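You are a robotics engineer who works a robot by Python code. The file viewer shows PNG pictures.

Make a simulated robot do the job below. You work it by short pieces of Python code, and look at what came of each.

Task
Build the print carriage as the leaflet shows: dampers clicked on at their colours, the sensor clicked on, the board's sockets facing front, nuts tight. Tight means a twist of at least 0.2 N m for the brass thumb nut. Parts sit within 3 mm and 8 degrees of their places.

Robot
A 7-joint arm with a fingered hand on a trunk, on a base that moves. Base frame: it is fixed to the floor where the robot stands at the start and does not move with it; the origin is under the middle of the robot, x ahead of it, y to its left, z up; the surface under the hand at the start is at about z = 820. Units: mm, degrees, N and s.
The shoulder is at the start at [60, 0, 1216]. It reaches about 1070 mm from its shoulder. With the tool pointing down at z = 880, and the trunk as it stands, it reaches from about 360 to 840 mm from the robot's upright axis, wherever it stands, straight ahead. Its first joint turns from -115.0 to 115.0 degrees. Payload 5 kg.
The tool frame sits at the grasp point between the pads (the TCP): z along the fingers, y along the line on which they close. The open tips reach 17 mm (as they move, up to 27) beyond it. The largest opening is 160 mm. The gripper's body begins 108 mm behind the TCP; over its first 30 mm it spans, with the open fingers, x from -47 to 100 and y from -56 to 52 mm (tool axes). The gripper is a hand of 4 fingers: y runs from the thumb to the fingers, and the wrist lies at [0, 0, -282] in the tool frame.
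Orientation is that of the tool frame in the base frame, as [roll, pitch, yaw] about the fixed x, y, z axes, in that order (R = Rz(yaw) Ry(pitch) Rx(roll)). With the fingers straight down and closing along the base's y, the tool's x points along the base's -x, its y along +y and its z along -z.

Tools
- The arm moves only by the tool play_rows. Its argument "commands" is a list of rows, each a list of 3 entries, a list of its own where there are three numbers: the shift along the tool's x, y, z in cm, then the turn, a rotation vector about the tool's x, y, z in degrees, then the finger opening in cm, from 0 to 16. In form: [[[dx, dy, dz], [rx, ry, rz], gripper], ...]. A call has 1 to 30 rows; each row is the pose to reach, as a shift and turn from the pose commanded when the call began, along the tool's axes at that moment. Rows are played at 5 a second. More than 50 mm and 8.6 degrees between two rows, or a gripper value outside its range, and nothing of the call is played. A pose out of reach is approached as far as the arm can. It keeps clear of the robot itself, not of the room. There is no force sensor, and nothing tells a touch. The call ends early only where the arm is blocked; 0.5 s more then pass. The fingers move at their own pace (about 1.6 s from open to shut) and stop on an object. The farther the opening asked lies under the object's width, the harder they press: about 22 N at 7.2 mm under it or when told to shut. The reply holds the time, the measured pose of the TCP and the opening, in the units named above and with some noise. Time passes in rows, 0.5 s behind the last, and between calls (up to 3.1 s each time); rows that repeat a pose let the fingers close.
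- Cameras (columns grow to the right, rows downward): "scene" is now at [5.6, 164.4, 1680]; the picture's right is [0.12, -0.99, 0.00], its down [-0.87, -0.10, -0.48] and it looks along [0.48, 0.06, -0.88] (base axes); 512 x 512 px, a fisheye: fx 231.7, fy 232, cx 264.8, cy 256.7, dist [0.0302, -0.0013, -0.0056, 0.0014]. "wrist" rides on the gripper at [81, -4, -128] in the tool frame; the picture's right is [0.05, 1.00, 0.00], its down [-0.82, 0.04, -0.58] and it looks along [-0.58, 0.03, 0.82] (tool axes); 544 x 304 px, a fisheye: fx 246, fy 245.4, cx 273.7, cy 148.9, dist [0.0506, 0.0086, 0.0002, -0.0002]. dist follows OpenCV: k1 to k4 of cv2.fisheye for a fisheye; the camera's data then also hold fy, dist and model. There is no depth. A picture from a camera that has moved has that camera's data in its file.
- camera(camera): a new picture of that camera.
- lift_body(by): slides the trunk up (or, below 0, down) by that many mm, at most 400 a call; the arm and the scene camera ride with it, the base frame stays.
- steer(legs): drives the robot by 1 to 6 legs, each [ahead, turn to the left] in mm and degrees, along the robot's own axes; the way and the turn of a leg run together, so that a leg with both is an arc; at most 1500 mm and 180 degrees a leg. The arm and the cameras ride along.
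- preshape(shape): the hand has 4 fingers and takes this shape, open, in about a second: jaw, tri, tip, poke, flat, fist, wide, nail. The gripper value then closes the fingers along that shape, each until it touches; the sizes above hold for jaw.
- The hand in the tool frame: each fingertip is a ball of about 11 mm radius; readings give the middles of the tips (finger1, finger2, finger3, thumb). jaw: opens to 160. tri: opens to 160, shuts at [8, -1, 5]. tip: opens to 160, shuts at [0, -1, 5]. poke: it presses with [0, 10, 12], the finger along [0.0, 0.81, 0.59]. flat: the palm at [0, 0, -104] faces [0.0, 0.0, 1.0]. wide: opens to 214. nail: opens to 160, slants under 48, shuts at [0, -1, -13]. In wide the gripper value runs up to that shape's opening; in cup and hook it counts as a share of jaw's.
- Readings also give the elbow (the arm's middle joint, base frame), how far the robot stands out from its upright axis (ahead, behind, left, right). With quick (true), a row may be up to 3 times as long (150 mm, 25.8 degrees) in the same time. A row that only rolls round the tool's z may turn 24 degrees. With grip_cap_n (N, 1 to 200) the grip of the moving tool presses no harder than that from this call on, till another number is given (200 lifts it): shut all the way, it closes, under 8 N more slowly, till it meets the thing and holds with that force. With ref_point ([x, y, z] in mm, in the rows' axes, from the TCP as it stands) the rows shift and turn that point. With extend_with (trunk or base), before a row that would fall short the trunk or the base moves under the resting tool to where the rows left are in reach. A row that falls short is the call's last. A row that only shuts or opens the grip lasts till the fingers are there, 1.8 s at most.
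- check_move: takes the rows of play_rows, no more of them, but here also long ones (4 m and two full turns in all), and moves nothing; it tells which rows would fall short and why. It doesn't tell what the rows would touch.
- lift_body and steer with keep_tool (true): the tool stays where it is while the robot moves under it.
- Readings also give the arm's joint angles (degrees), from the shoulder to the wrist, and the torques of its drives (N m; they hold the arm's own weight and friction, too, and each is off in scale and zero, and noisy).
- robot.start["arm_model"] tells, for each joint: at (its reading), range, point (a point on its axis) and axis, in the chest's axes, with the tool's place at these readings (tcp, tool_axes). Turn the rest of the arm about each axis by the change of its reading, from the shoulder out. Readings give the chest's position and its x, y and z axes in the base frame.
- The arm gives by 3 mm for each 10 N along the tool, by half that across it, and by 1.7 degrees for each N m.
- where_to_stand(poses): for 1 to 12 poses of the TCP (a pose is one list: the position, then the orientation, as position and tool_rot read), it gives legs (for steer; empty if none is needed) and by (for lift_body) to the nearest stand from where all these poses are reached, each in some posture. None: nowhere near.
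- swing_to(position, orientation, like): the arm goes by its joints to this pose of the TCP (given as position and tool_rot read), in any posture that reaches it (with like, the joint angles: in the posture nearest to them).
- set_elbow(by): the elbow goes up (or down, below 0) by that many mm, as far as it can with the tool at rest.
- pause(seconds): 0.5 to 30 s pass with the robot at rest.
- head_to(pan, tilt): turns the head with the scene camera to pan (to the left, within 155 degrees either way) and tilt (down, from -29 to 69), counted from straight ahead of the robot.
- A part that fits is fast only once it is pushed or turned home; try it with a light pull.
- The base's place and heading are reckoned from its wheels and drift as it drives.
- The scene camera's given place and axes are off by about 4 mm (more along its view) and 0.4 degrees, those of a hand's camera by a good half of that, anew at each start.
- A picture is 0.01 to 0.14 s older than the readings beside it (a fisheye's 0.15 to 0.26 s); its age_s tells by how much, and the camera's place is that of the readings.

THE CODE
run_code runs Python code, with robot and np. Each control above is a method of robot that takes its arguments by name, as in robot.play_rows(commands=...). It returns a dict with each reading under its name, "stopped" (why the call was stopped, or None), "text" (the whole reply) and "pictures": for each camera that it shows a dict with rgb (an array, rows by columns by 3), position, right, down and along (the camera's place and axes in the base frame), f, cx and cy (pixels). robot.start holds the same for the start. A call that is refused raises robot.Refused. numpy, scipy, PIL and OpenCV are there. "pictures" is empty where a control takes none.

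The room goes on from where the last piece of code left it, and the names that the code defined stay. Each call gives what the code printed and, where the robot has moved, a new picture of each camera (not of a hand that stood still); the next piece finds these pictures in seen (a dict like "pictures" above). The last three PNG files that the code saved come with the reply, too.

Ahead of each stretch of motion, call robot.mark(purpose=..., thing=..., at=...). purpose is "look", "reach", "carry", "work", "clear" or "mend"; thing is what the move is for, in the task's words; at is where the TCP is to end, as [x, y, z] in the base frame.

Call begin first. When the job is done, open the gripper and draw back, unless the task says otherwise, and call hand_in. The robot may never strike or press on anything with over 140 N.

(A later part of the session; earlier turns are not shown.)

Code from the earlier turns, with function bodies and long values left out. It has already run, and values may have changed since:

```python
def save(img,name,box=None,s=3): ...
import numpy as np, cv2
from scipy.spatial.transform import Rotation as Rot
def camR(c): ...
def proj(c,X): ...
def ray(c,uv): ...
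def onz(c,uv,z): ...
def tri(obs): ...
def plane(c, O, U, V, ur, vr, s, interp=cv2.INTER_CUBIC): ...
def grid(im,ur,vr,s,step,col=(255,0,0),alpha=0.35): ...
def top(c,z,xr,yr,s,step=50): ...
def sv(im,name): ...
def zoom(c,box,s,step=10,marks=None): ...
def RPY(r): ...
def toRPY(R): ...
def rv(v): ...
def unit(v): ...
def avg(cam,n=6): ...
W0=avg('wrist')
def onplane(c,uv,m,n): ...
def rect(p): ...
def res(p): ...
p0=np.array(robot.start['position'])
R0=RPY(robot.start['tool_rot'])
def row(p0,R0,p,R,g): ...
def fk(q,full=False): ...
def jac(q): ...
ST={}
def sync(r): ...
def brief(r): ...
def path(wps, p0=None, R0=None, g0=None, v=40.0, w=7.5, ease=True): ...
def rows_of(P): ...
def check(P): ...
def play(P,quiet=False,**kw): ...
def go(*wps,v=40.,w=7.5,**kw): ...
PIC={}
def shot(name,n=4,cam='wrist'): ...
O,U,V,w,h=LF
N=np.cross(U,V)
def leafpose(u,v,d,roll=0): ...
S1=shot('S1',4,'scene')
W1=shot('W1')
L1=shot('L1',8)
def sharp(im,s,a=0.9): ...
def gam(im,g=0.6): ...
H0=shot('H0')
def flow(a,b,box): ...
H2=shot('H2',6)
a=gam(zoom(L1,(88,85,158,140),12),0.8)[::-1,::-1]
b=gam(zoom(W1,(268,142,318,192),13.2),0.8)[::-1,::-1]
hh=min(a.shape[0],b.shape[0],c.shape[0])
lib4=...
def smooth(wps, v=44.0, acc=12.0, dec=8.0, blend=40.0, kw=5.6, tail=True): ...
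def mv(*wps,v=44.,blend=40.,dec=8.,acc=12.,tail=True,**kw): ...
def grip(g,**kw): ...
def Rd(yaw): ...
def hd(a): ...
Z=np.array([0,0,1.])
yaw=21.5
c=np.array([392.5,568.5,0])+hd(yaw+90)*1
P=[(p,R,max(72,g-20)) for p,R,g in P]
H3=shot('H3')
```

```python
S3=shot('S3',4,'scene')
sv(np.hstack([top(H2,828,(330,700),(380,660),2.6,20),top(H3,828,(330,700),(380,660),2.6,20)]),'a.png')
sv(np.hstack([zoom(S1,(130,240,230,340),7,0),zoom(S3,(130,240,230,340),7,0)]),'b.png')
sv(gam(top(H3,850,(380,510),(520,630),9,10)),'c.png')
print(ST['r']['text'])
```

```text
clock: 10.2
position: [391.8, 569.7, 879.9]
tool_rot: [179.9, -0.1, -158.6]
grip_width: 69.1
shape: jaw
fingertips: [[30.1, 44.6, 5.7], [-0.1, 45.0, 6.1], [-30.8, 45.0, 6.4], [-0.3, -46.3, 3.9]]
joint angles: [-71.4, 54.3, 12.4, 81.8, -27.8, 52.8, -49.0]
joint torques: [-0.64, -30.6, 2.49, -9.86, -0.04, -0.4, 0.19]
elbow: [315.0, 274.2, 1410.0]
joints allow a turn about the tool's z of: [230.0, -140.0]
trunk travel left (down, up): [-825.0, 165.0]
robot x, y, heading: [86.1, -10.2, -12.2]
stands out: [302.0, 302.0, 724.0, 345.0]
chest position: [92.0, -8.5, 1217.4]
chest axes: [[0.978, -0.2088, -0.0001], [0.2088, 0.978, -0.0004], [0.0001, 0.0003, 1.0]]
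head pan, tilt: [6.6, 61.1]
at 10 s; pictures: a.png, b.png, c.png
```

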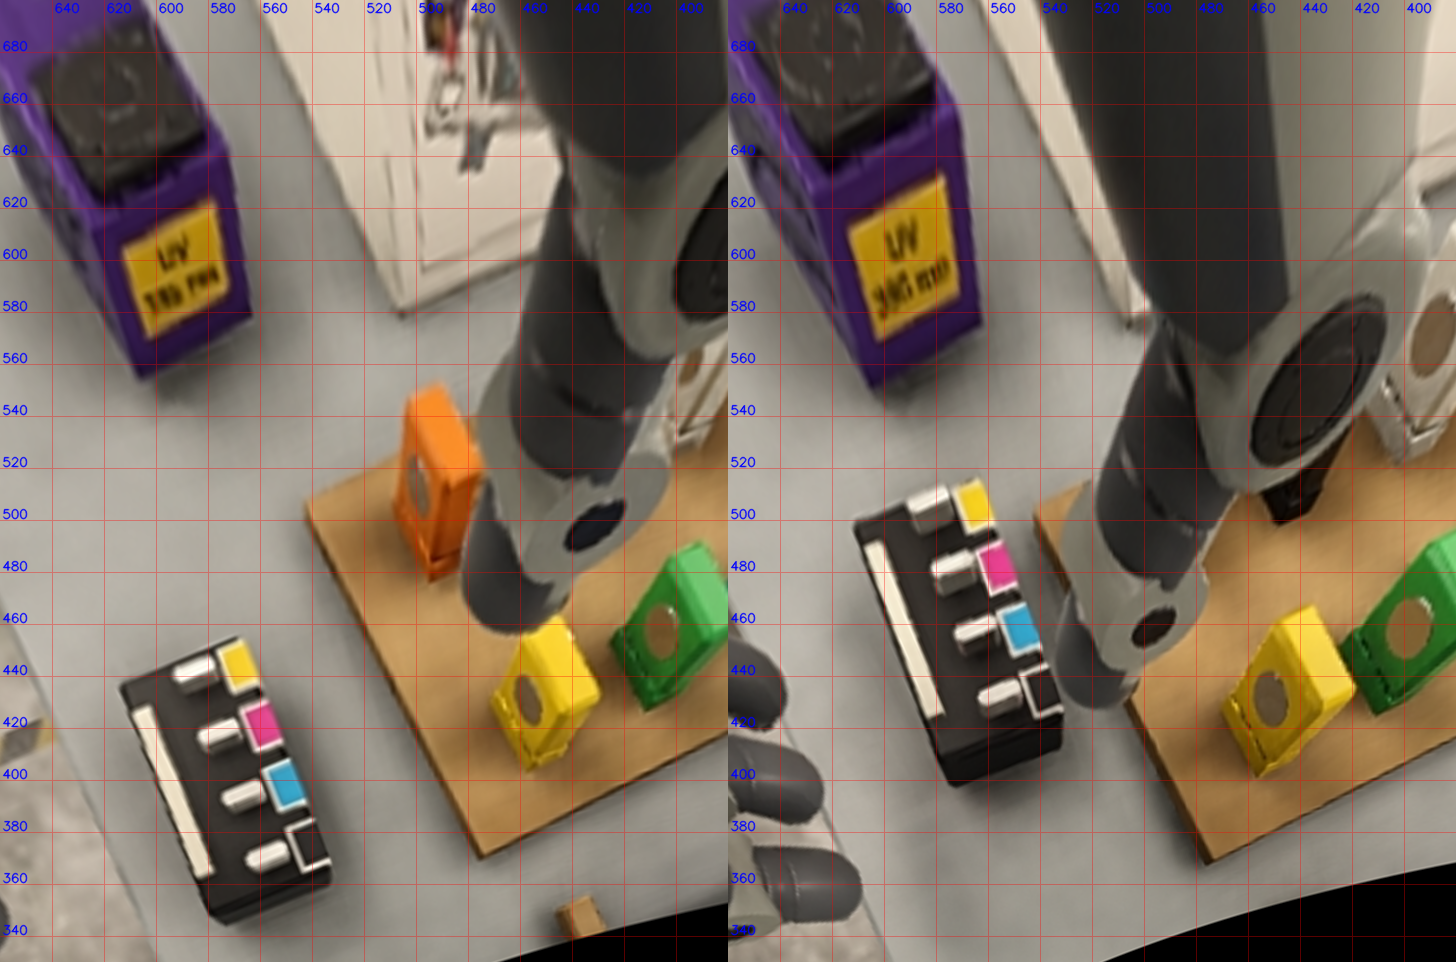

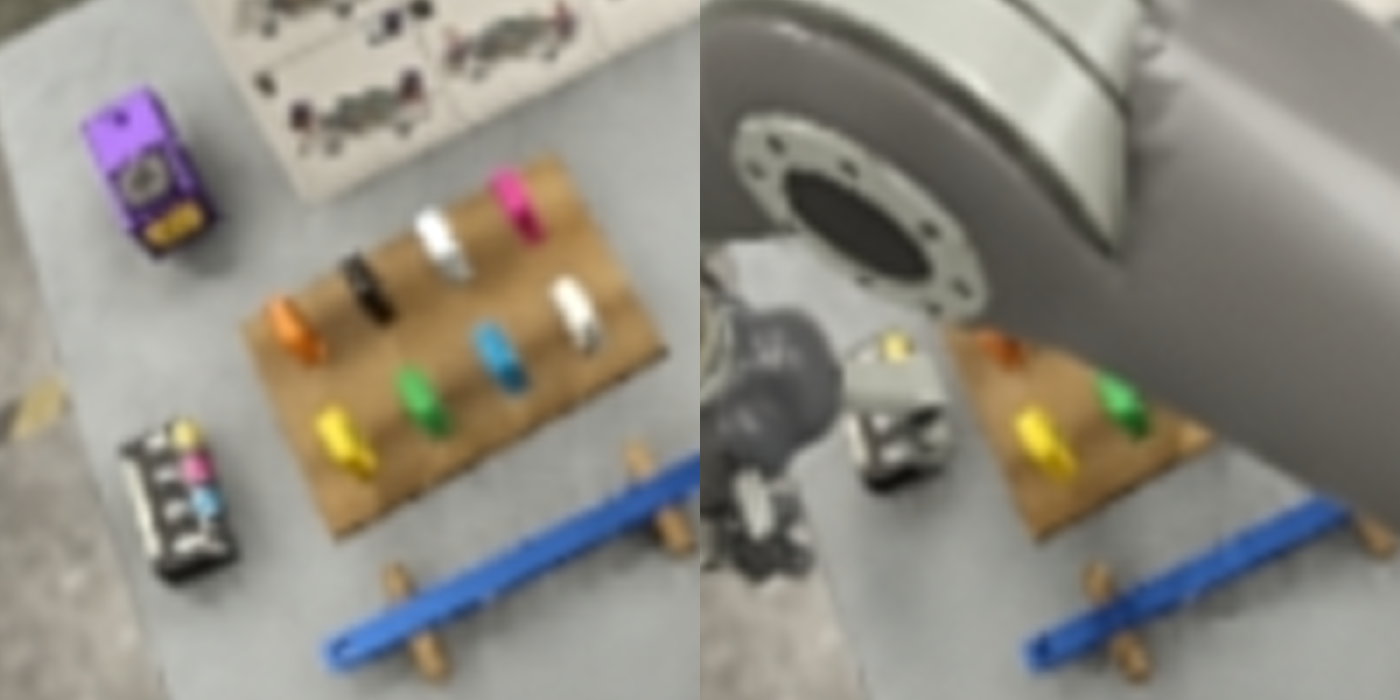

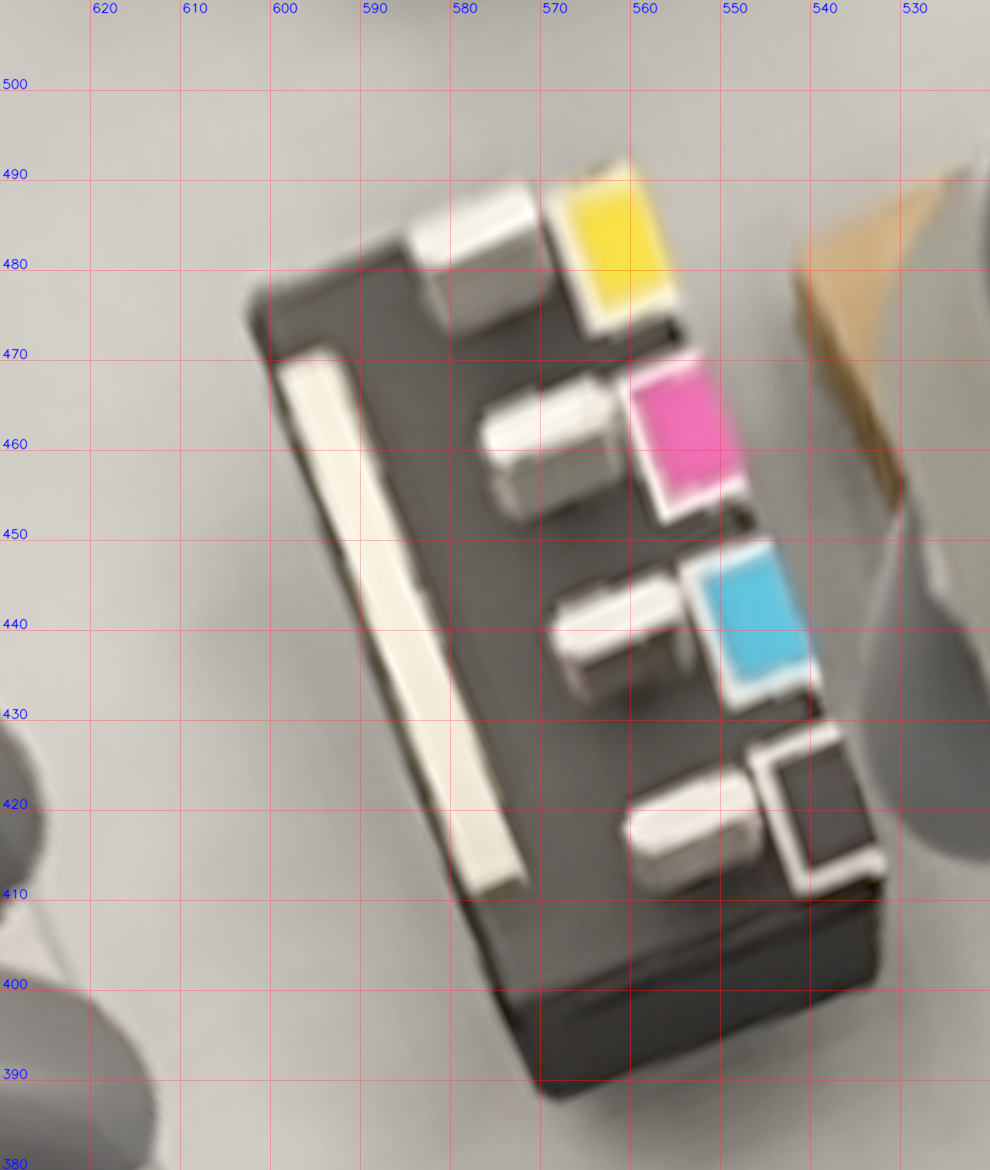

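```python
lib5=r'''
def gray(im): return cv2.cvtColor(np.ascontiguousarray(im),cv2.COLOR_RGB2GRAY).astype(np.float32)
def basis(n):
    n=unit(n); a=np.cross(n,[0,0,1.]) if abs(n[2])<.9 else np.cross(n,[0,1.,0]); a=unit(a); return a,np.cross(n,a)
def inside(c,X,m=3):
    X=np.atleast_2d(X); uv=proj(c,X); H,W=c['rgb'].shape[:2]
    return bool(np.all((uv[:,0]>m)&(uv[:,0]<W-m)&(uv[:,1]>m)&(uv[:,1]<H-m)&((X-c['position'])@np.array(c['along'])>10)))
def pmatch(ref,c,X,n,r=12,srch=8,s=3):
    a,b=basis(n)
    cs=[X+i*a*r+j*b*r for i in(-1,1) for j in(-1,1)]
    if not inside(c,cs) or not inside(ref,cs): return None,0
    def res(cc):
        J=np.array([proj(cc,X+a)-proj(cc,X),proj(cc,X+b)-proj(cc,X)]); return 1/np.linalg.svd(J)[1].mean()
    ra,rb=res(ref),res(c)
    A=plane(ref,X,a,b,(-r,r),(-r,r),s).astype(np.float32); B=plane(c,X,a,b,(-r-srch,r+srch),(-r-srch,r+srch),s).astype(np.float32)
    if rb>ra*1.1: A=cv2.GaussianBlur(A,(0,0),0.7*s*np.sqrt(rb**2-ra**2))
    m=cv2.matchTemplate(B,A,cv2.TM_CCOEFF_NORMED); j,i=np.unravel_index(m.argmax(),m.shape)
    if i in(0,m.shape[1]-1) or j in(0,m.shape[0]-1): return None,0
    di=0.5*(m[j,i-1]-m[j,i+1])/(m[j,i-1]-2*m[j,i]+m[j,i+1]); dj=0.5*(m[j-1,i]-m[j+1,i])/(m[j-1,i]-2*m[j,i]+m[j+1,i])
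    return proj(c,X+a*((i+di)/s-srch)+b*((j+dj)/s-srch)),float(m[j,i])
def setcam(c,p,R):
    d=dict(c); d['position']=np.array(p,float); d['right'],d['down'],d['along']=R[:,0].copy(),R[:,1].copy(),R[:,2].copy(); return d
'''
open('lib5.py','w').write(lib5); exec(lib5)
W0.update(tp=p0,tR=R0,cp=p0,cR=R0,q=robot.start['joint angles']); PIC['W0']=W0
# nominal mount: mean over the pictures
ks=[k for k in PIC if k[0]!='S']
CW_p=np.mean([PIC[k]['tR'].T@(PIC[k]['position']-PIC[k]['tp']) for k in ks],0)
CW_R=Rot.from_matrix([PIC[k]['tR'].T@camR(PIC[k]) for k in ks]).mean().as_matrix(); print(CW_p,CW_R)
CW_p=np.array([81,-4,-128.3])
views=['W0','W1','L1','L2','H0','H2','H3']
feats=[]
for u in np.arange(35,410,25):
    for v in np.arange(40,280,22):
        X=O+U*u+V*v; ref='L2' if u<210 else 'L1'
        pt=gray(plane(PIC[ref],X,U,V,(-12,12),(-12,12),2))
        ev=cv2.cornerMinEigenVal(cv2.GaussianBlur(pt,(0,0),1.5),41)[24,24]
        if ev>4 and np.median(pt)>110: feats.append((ref,X,N,12,'leaf'))
print(len(feats))
for nm,ref,uv,z,r_ in [('tray0','H2',(196.5,42.5),826,9),('tray1','H2',(39.5,81.5),826,9),('tray3','H2',(224.5,168.5),826,9),('tray2','W0',(338,86),826,12),('ntray0','W0',(173.5,126.8),826,12),('ntray1','W0',(207.3,175.5),826,12),('lamp1hole','W0',(214.7,113),866,9),('nut1','W0',(179.3,163.5),835,14),('nut2','W0',(159.3,162),835,14)]:
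    feats.append((ref,onz(PIC[ref],uv,z),Z,r_,nm))
OBS=[]
for fi,(ref,X,n,r_,nm) in enumerate(feats):
    ob=[(ref,proj(PIC[ref],X))]
    for k in views:
        if k==ref: continue
        uv,sc=pmatch(PIC[ref],PIC[k],X,n,r_,12 if nm!='leaf' else 9)
        if sc>0.9: ob.append((k,uv))
    if len(ob)>1: OBS.append((nm,X,ob))
    if nm!='leaf': print(nm,[k for k,_ in ob], tri([(PIC[k],uv) for k,uv in ob]) if len(ob)>1 else '')
from collections import Counter
print(Counter(k for nm,X,ob in OBS for k,_ in ob))
```

```text
[  80.72   -4.01 -128.36] [[ 0.05 -0.82 -0.58]
 [ 1.    0.04  0.03]
 [ 0.   -0.58  0.82]]
129
tray0 ['H2'] 
tray1 ['H2', 'H0'] (array([472.33, 278.23, 829.33]), [[0.2, 0.3], [-0.2, -0.3]])
tray3 ['H2', 'H3'] (array([514.24, 543.55, 819.08]), [[-0.3, -0.3], [0.4, 0.3]])
tray2 ['W0'] 
ntray0 ['W0', 'W1'] (array([722.86, -30.29, 817.12]), [[-0.2, -0.2], [0.3, 0.1]])
ntray1 ['W0', 'W1', 'L1'] (array([870.18,  42.39, 827.77]), [[-0.3, 1.0], [0.8, -0.1], [-0.6, -2.3]])
lamp1hole ['W0', 'W1'] (array([659.04,  88.59, 862.54]), [[-0.1, -0.1], [0.2, 0.1]])
nut1 ['W0', 'W1'] (array([824.58, -27.4 , 833.29]), [[-0.2, -0.2], [0.2, 0.1]])
nut2 ['W0', 'W1'] (array([824.13, -85.39, 832.55]), [[-0.2, -0.1], [0.3, 0.1]])
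Counter({'L2': 106, 'W1': 100, 'W0': 97, 'L1': 92, 'H0': 63, 'H2': 46, 'H3': 27})
at 10 s; pictures: none, as the robot has not moved
```

```python
from scipy.sparse import lil_matrix
def fused(c):
    # best guess of the tool pose from command, TCP reading and camera reading
    Rc=camR(c)@CW_R.T
    R=Rot.from_matrix([c['cR'],c['tR'],Rc]).mean(weights=[0.6,1,1]).as_matrix()
    p=(0.8*c['cp']+c['tp']+(c['position']-R@CW_p)*0.8)/2.6
    return p,R
MOUNT=np.zeros(6)
def camat(c,p,R,m=None):
    m=MOUNT if m is None else m
    return setcam(c,p+R@(CW_p+m[:3]),R@rv(m[3:])@CW_R)
def ba(OBS,views,sig,m0=np.zeros(6),verbose=True):
    F={k:fused(PIC[k]) for k in views}; nv=len(views); vi={k:i for i,k in enumerate(views)}
    idx={k:[(j,uv) for j,(nm,X,ob) in enumerate(OBS) for kk,uv in ob if kk==k] for k in views}
    I={k:np.array([j for j,_ in idx[k]],int) for k in views}; UV={k:np.array([uv for _,uv in idx[k]]) for k in views}
    leaf=np.array([nm=='leaf' for nm,_,_ in OBS])
    def cams(x): return {k:camat(PIC[k],F[k][0]+x[6+6*i:9+6*i],rv(x[9+6*i:12+6*i])@F[k][1],x[:6]) for k,i in vi.items()}
    o=6+6*nv
    def f(x):
        C=cams(x); X=x[o+3:].reshape(-1,3); r=[x[:3]/2.,x[3:6]/0.25]
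        for k,i in vi.items(): r+=[x[6+6*i:9+6*i]/sig[k][0],x[9+6*i:12+6*i]/sig[k][1]]
        for k in views:
            if len(I[k]): r.append(((proj(C[k],X[I[k]])-UV[k])/0.2).ravel())
        d=X[leaf]-O; r.append((d@N-x[o]-x[o+1]*(d@U)/200-x[o+2]*(d@V)/200)/0.1)
        return np.concatenate(r)
    x=np.concatenate([m0,np.zeros(6*nv+3),np.array([X for _,X,_ in OBS]).ravel()])
    for it in range(10):
        r=f(x); J=np.stack([(f(x+np.eye(1,len(x),j)[0]*1e-4)-r)/1e-4 for j in range(len(x))],1)
        w=np.ones(len(r)); 
        if it>1: w[o:]=1/np.sqrt(1+(r[o:]/2.5)**2)
        Jw=J*w[:,None]; H=Jw.T@Jw+1e-9*np.eye(len(x)); dx=-np.linalg.solve(H,Jw.T@(r*w)); x=x+dx
    sd=np.sqrt(np.diag(np.linalg.inv(H)))
    if verbose:
        print('mount',x[:6],'+-',sd[:6],'median res px',np.median(np.abs(r[o:]))*0.2)
        for k,i in vi.items(): print(k,x[6+6*i:12+6*i])
        print('plane',x[o:o+3])
    return x[:6],cams(x),x[o+3:].reshape(-1,3),sd[o+3:].reshape(-1,3)
sig={'W0':(2,.15),'W1':(1.,.15),'L1':(1.3,.3),'L2':(1.3,.12),'H0':(1.3,.3),'H2':(.5,.08),'H3':(.5,.08)}
m,C,X,sd=ba(OBS,views,sig)
for (nm,_,ob),x,s in zip(OBS,X,sd):
    if nm!='leaf': print(nm,x,s)
for u,v in zip(a if isinstance(a,list) else [],b): pass
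A_=[(268.7,61.0),(268.5,80.6),(268.5,85.3),(268.3,102.8),(268.2,107.5),(268,123.8),(267.8,127.7),(267.5,142.5),(278.5,73.8),(276.2,139.5)]
B_=[(344.9,19.0),(342.8,35.9),(342,40.2),(339.8,55.4),(339.1,59.6),(337,74.5),(336.2,78.3),(334.3,92.3),(353.5,29.5),(343.5,88.5)]
for u,v in zip(A_,B_): print(*tri([(C['H2'],u),(C['H0'],v)]))
for u,v in [((196.5,42.5),(279.7,0.5)),((39.5,81.5),(102.5,30)),((224.5,168.5),(286,121))]: print(*tri([(C['H2'],u),(C['H0'],v)]))
```

```text
mount [0.44 0.42 0.31 0.11 0.05 0.1 ] +- [1.28 1.64 1.67 0.09 0.16 0.12] median res px 0.03678546265914662
W0 [ 1.32 -0.06  0.05  0.01 -0.07  0.  ]
W1 [ 0.01  0.16 -0.26  0.05 -0.04  0.09]
L1 [-0.13  0.15 -0.32 -0.34  0.73 -0.46]
L2 [ 0.88 -0.95  0.29  0.01  0.07  0.04]
H0 [-1.74  0.2  -0.03 -0.12 -0.2   0.02]
H2 [-0.13 -0.05 -0.04 -0.03 -0.02 -0.05]
H3 [ 0.19  0.1   0.11  0.02 -0.03  0.03]
plane [-1.63  3.67 -5.84]
tray1 [467.79 280.94 833.17] [1.79 1.92 2.16]
tray3 [502.41 542.28 830.56] [3.96 1.77 4.06]
ntray0 [716.84 -26.47 829.25] [2.4  2.12 3.13]
ntray1 [867.3   41.74 829.08] [2.46 2.17 2.18]
lamp1hole [654.92  89.47 872.79] [2.   1.84 2.54]
nut1 [814.99 -23.14 846.59] [2.87 2.29 3.36]
nut2 [814.54 -79.52 845.88] [2.99 2.51 3.54]
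[355.55 541.36 851.78] [[-0.1, -0.1], [0.0, 0.1]]
[372.19 548.03 851.8 ] [[0.0, 0.0], [-0.0, -0.0]]
[376.68 549.85 850.77] [[0.0, 0.1], [-0.0, -0.0]]
[392.44 555.98 851.27] [[-0.0, -0.1], [0.0, 0.1]]
[396.92 557.68 851.26] [[-0.1, -0.1], [0.0, 0.1]]
[412.81 563.93 852.02] [[-0.0, -0.1], [0.0, 0.1]]
[417.18 565.5  851.59] [[-0.0, -0.0], [0.0, 0.0]]
[432.5  571.44 853.18] [[0.0, 0.1], [-0.0, -0.1]]
[360.86 552.52 859.08] [[-0.0, -0.1], [0.0, 0.1]]
[422.46 576.55 858.65] [[-0.0, -0.0], [0.0, 0.0]]
[368.16 473.95 830.88] [[0.2, 0.3], [-0.1, -0.3]]
[468.55 279.85 832.16] [[0.1, 0.1], [-0.1, -0.1]]
[498.55 541.98 835.06] [[0.1, 0.1], [-0.1, -0.1]]
at 10 s; pictures: none, as the robot has not moved
```

```python
MOUNT=m.copy()
lib6=r'''
def cal(c):
    p,R=fused(c); d=camat(c,p,R); d['fp']=p; d['fR']=R; return d
def ftop(c,org,yaw,z,ar,br,s,step=5):
    # top view in a frame: up = heading yaw (a), left = b
    im=plane(c,[org[0],org[1],z],hd(yaw+90),hd(yaw),(br[1],br[0]),(ar[1],ar[0]),s)
    return grid(im,(br[1],br[0]),(ar[1],ar[0]),s,step,alpha=0.2) if step else im
'''
open('lib6.py','w').write(lib6); exec(lib6)
sv(np.hstack([gam(ftop(C['H3'],(443,566),20.5,851,(-60,55),(-32,32),9)),gam(ftop(C['H2'],(390.5,567.5),21.5,851,(-60,55),(-32,32),9))]),'a.png')
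```

```text
at 10 s; pictures: a.png
```

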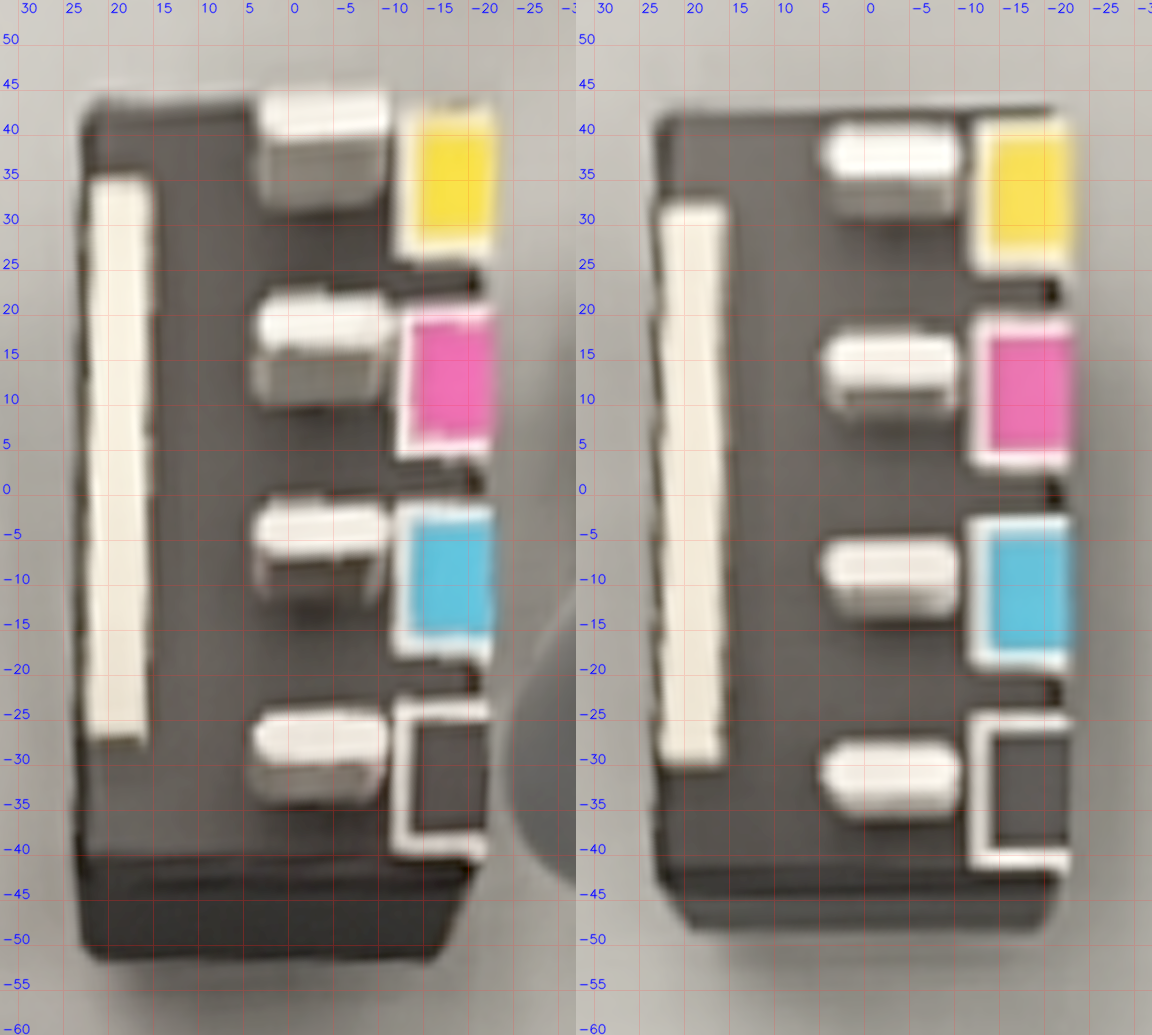

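```python
CT=camat(H3,np.zeros(3),np.eye(3))   # camera in the tool frame
def onx(c,uv,x):
    d=ray(c,uv); return c['position']+d*((x-c['position'][0])/d[...,0])[...,None]
sv(gam(zoom(H3,(70,90,230,230),8,10),0.8),'a.png')
print('DIP',onx(CT,(170,135),13),'PIP',onx(CT,(110,180),16), 'outer',onx(CT,(147,139),13))
print(proj(CT,np.array(H3['tips'])))
# orange damper top corners
for u,v in [((171,158),(247,101.5)),((182,157),(258,101)),((179,181),(249,125)),((188,181),(260,125)),((192,137),(261,87.5))]:
    X,e=tri([(C['H2'],u),(C['H0'],v)]); d=X-np.array([444.1,567.3,0]); print(X,e,d@hd(20.2),d@hd(110.2))
```

```text
DIP [ 13.   -55.72 -22.18] PIP [ 16.   -68.73 -62.8 ] outer [ 13.   -67.47 -26.83]
[[350.77  93.26]
 [341.8  135.61]
 [332.96 170.99]
 [201.21 131.45]]
[476.5  483.85 870.78] [[0.0, 0.0], [-0.0, -0.0]] 1.591331366395924 -89.50351648493313
[471.82 494.62 869.28] [[0.1, 0.1], [-0.1, -0.1]] 0.920576321542927 -77.77863883856817
[502.37 496.71 872.84] [[-0.4, -0.5], [0.4, 0.5]] 30.306005450636338 -86.37123283480172
[495.21 507.03 875.96] [[-0.0, -0.0], [0.0, 0.0]] 27.155205215170028 -74.215335508126
[468.99 495.11 835.35] [[-0.0, -0.0], [0.0, 0.0]] -1.5658170240382563 -76.34101380958629
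at 10 s; pictures: a.png
```

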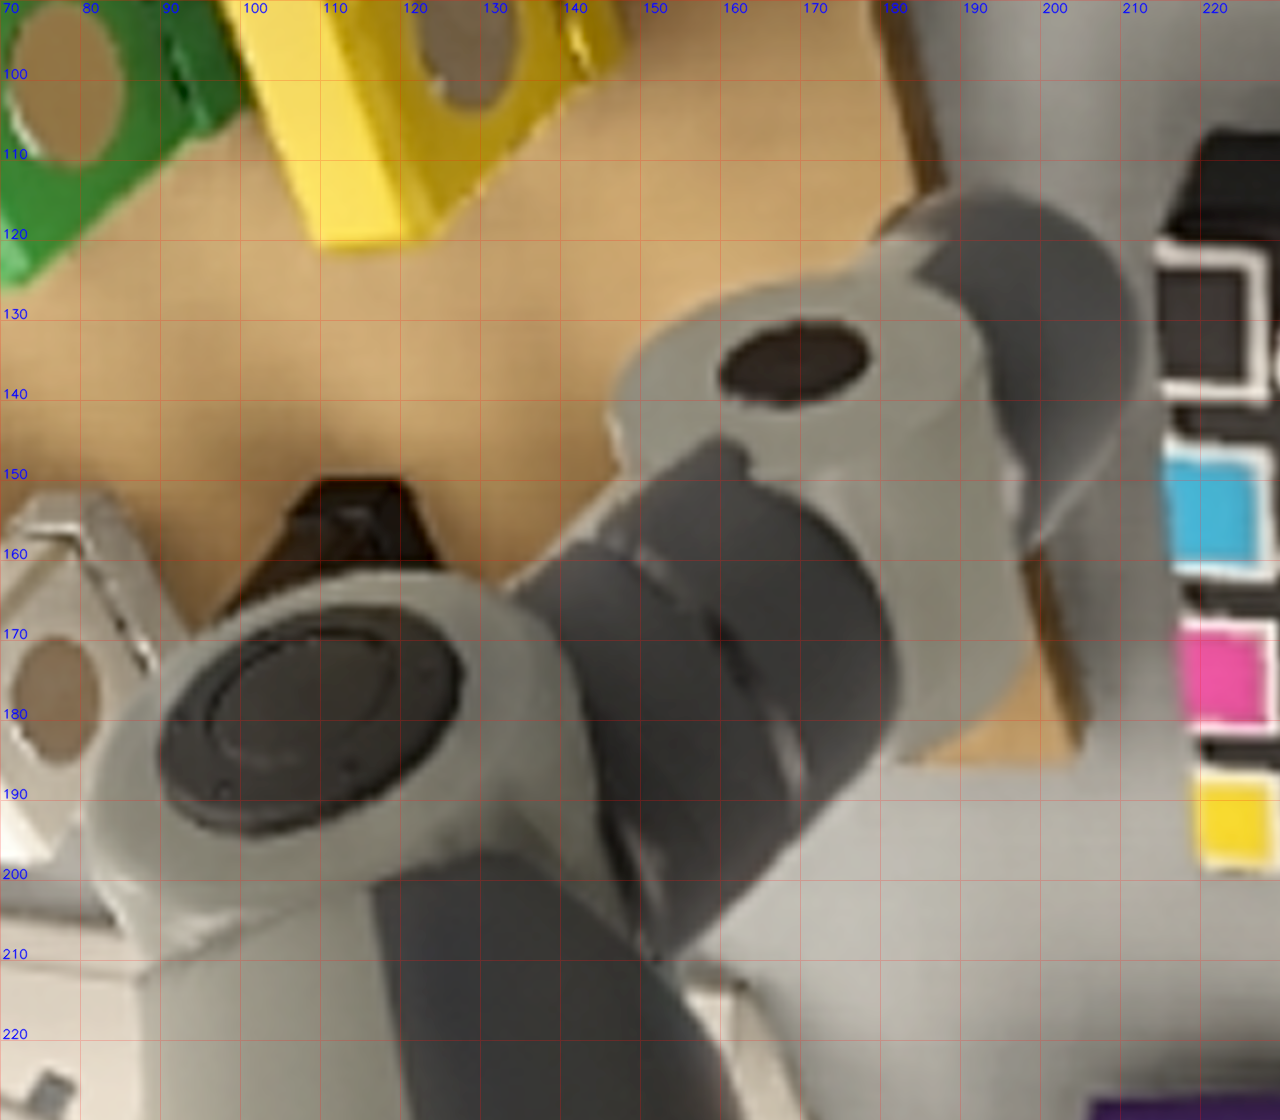

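```python
yaw=20.2; c=np.array([444.1,567.3,0])+hd(yaw+90)*1
robot.mark(purpose='reach',thing='black print head',at=(c+Z*848.5).tolist())
r=mv((c+Z*882,Rd(yaw),64,None,14),(c+Z*848.5,Rd(yaw),64,16))
H4=shot('H4'); c4=cal(H4)
sv(gam(zoom(H4,(170,30,390,200),6.5),0.7),'a.png')
sv(gam(ftop(c4,(444.1,567.3),20.2,851,(-60,55),(-52,52),9)),'b.png')
```

```text
t 12.2 pos [444.9, 567.6, 848.6] rot [179.8, -0.2, -159.7] grip 65.1 stopped None
   q [-69.1, 59.7, 10.1, 75.6, -26.1, 53.4, -53.8] tau [0.01, -31.79, 2.41, -9.83, -0.08, -0.43, 0.09] trunk [-825.0, 165.0]
   err [ 1.15 -0.64  0.1 ] rot err [0.12 0.26 0.1 ]
at 12 s; pictures: scene, wrist, a.png, b.png
```

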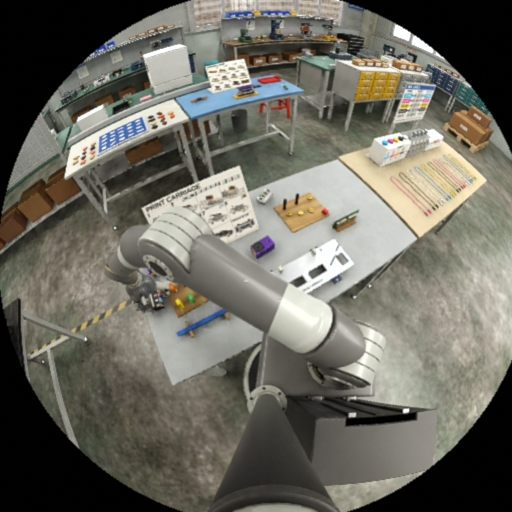

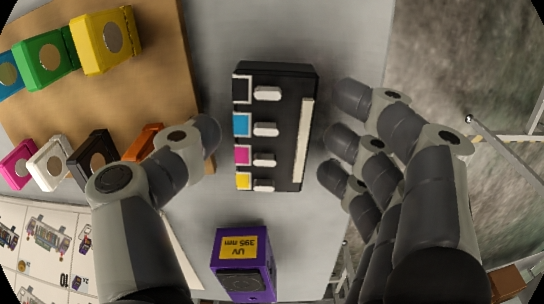

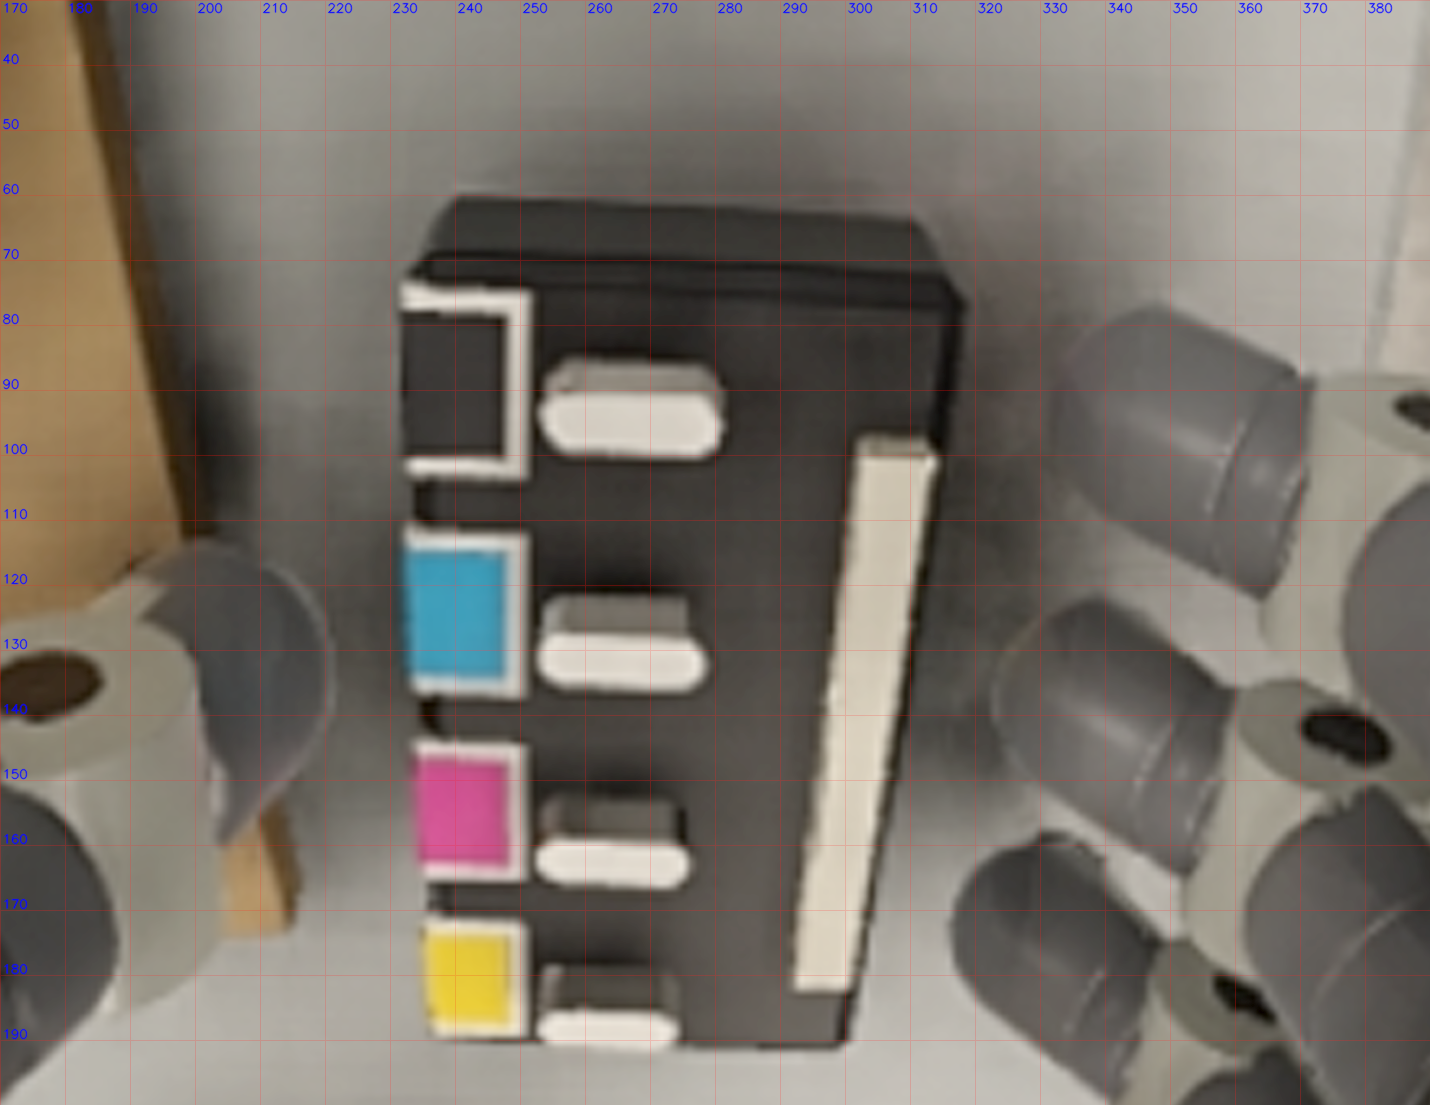

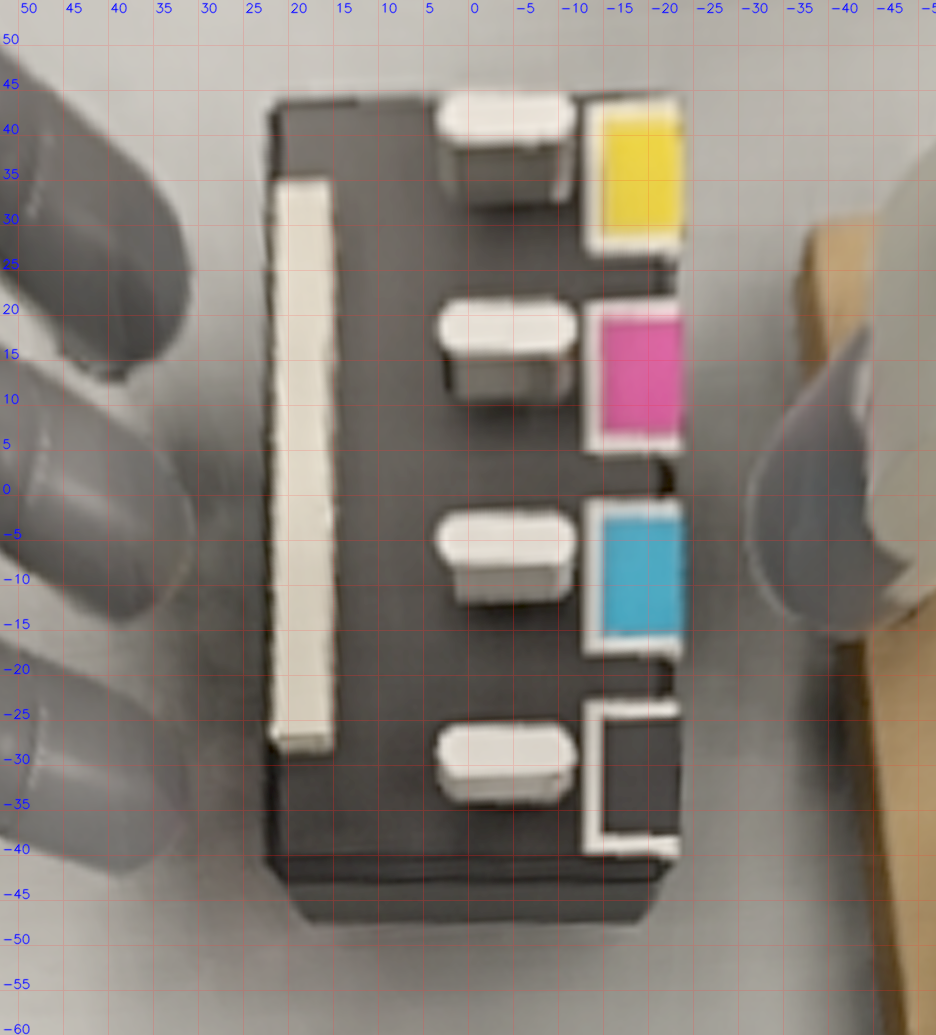

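```python
r=grip(34); print(r['fingertips'])
H5=shot('H5')
robot.mark(purpose='carry',thing='black print head',at=[467,-3,880])
P=smooth([(ST['p']+Z*75,None,None,None,45),([450,380,985],Rd(-25),None,None,80),([440,150,995],Rd(-66),None)])
print(len(P),check(P))
r=play(P); K0=shot('K0')
sv(zoom(K0,(0,0,544,304),2.8,0),'a.png')
sv(np.hstack([gam(zoom(H5,(200,40,350,210),5),0.7),gam(zoom(K0,(200,40,350,210),5),0.7)]),'b.png')
```

```text
t 13.3 pos [444.9, 567.6, 848.1] rot [179.8, -0.2, -159.7] grip 43.3 stopped None
   q [-69.0, 59.8, 10.2, 75.6, -26.1, 53.3, -53.8] tau [-0.63, -31.85, 2.08, -9.47, 0.0, -0.33, 0.07] trunk [-825.0, 165.0]
   err [ 1.15 -0.64 -0.4 ] rot err [0.12 0.26 0.1 ]
[[29.7, 31.3, 6.5], [0.1, 31.9, 6.5], [-30.3, 30.8, 6.0], [0.3, -32.6, 2.7]]
20 every row is in reach

t 17.6 pos [441.5, 148.6, 993.9] rot [-180.0, 0.0, 114.2] grip 43.0 stopped None
   q [-51.0, 9.1, -8.9, 139.6, -6.7, 36.4, -5.7] tau [-0.43, -13.55, -0.17, -8.22, -0.13, -0.25, 0.18] trunk [-825.0, 165.0]
   err [ 1.5 -1.4 -1.1] rot err [-0.   0.   0.2]
at 18 s; pictures: scene, wrist, a.png, b.png
```

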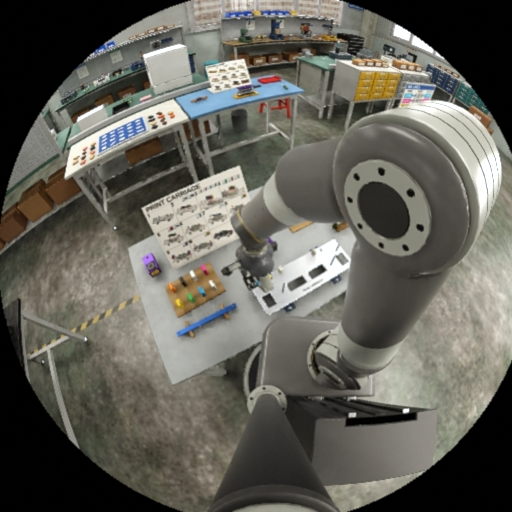

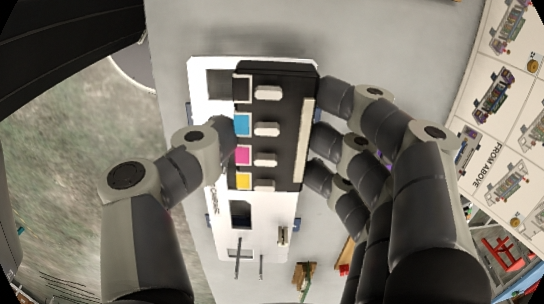

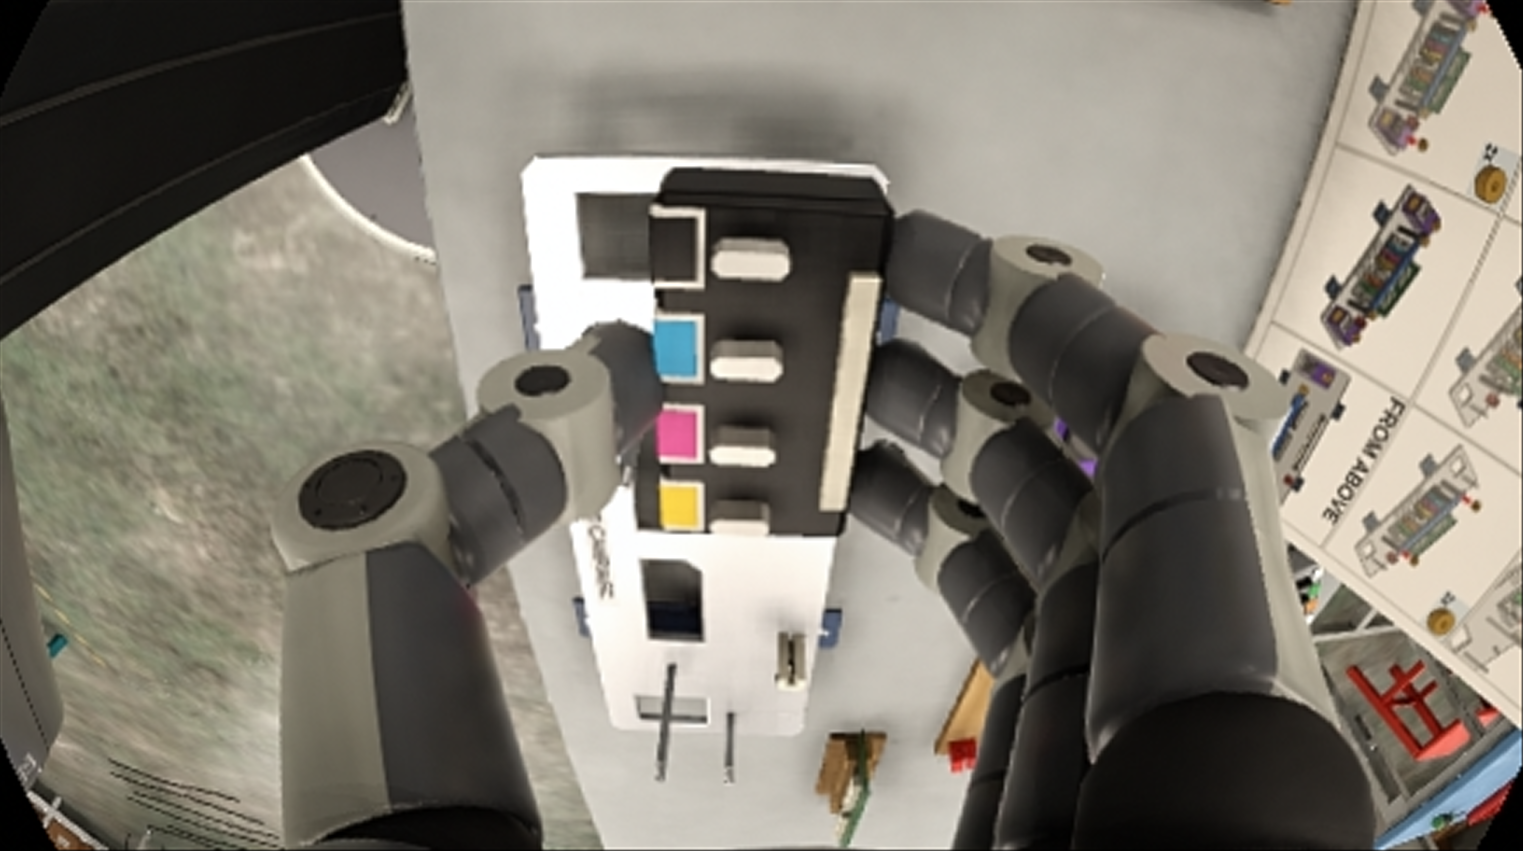

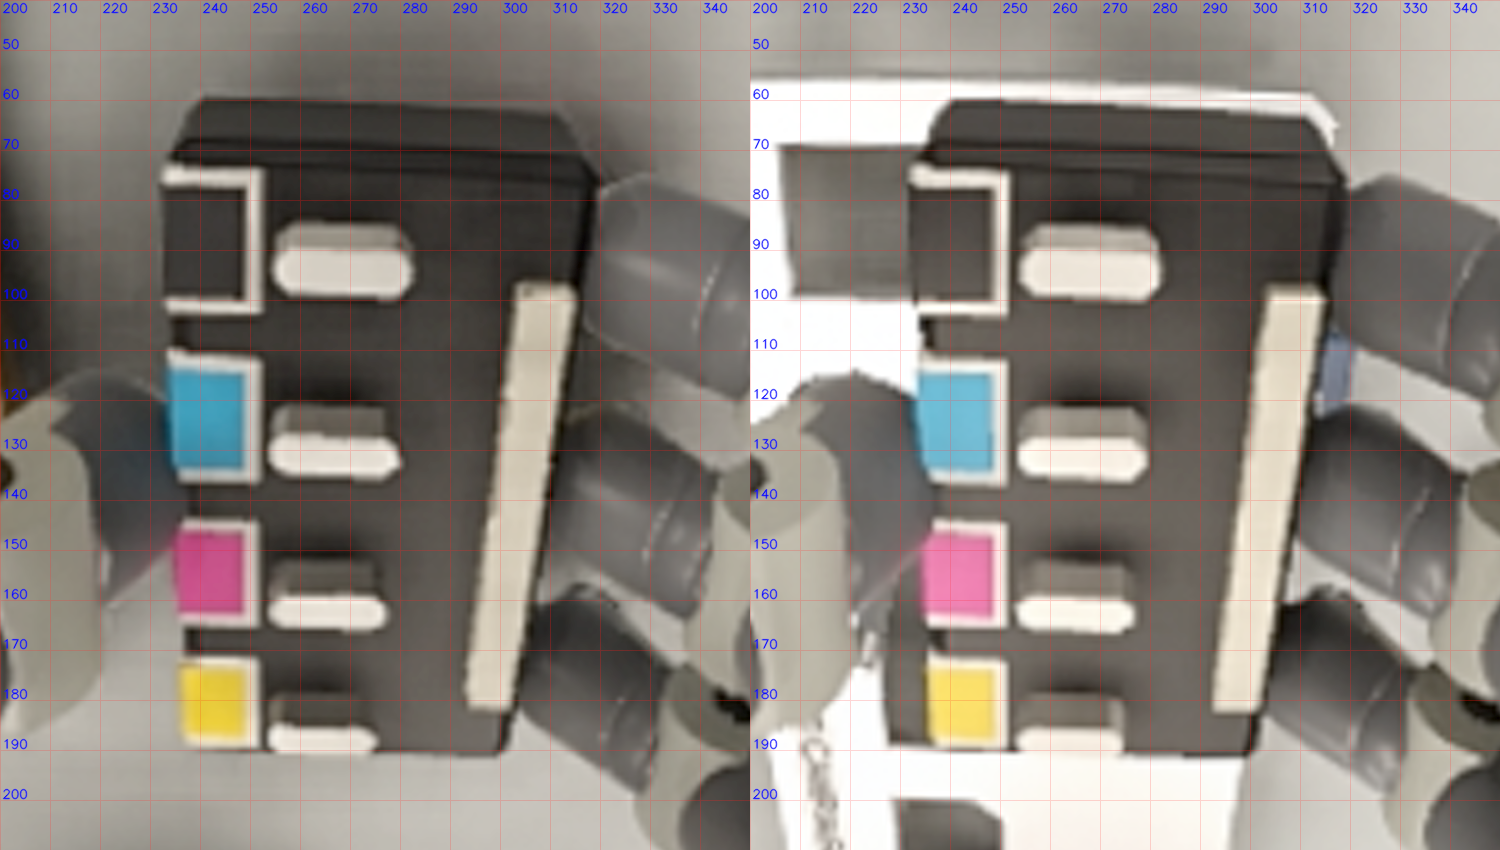

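```python
k0=cal(K0)
org=(507,-40)
sv(np.vstack([ftop(c_,org,24,852,(-95,95),(-235,235),3.1,20) for c_ in (C['W0'],k0)]),'a.png')
sv(np.vstack([ftop(c_,org,24,852,(-95,95),(-235,235),3.1,20) for c_ in (C['W1'],S1)]),'b.png')
sv(zoom(K0,(195,180,315,290),11),'c.png')
```

```text
at 18 s; pictures: a.png, b.png, c.png
```

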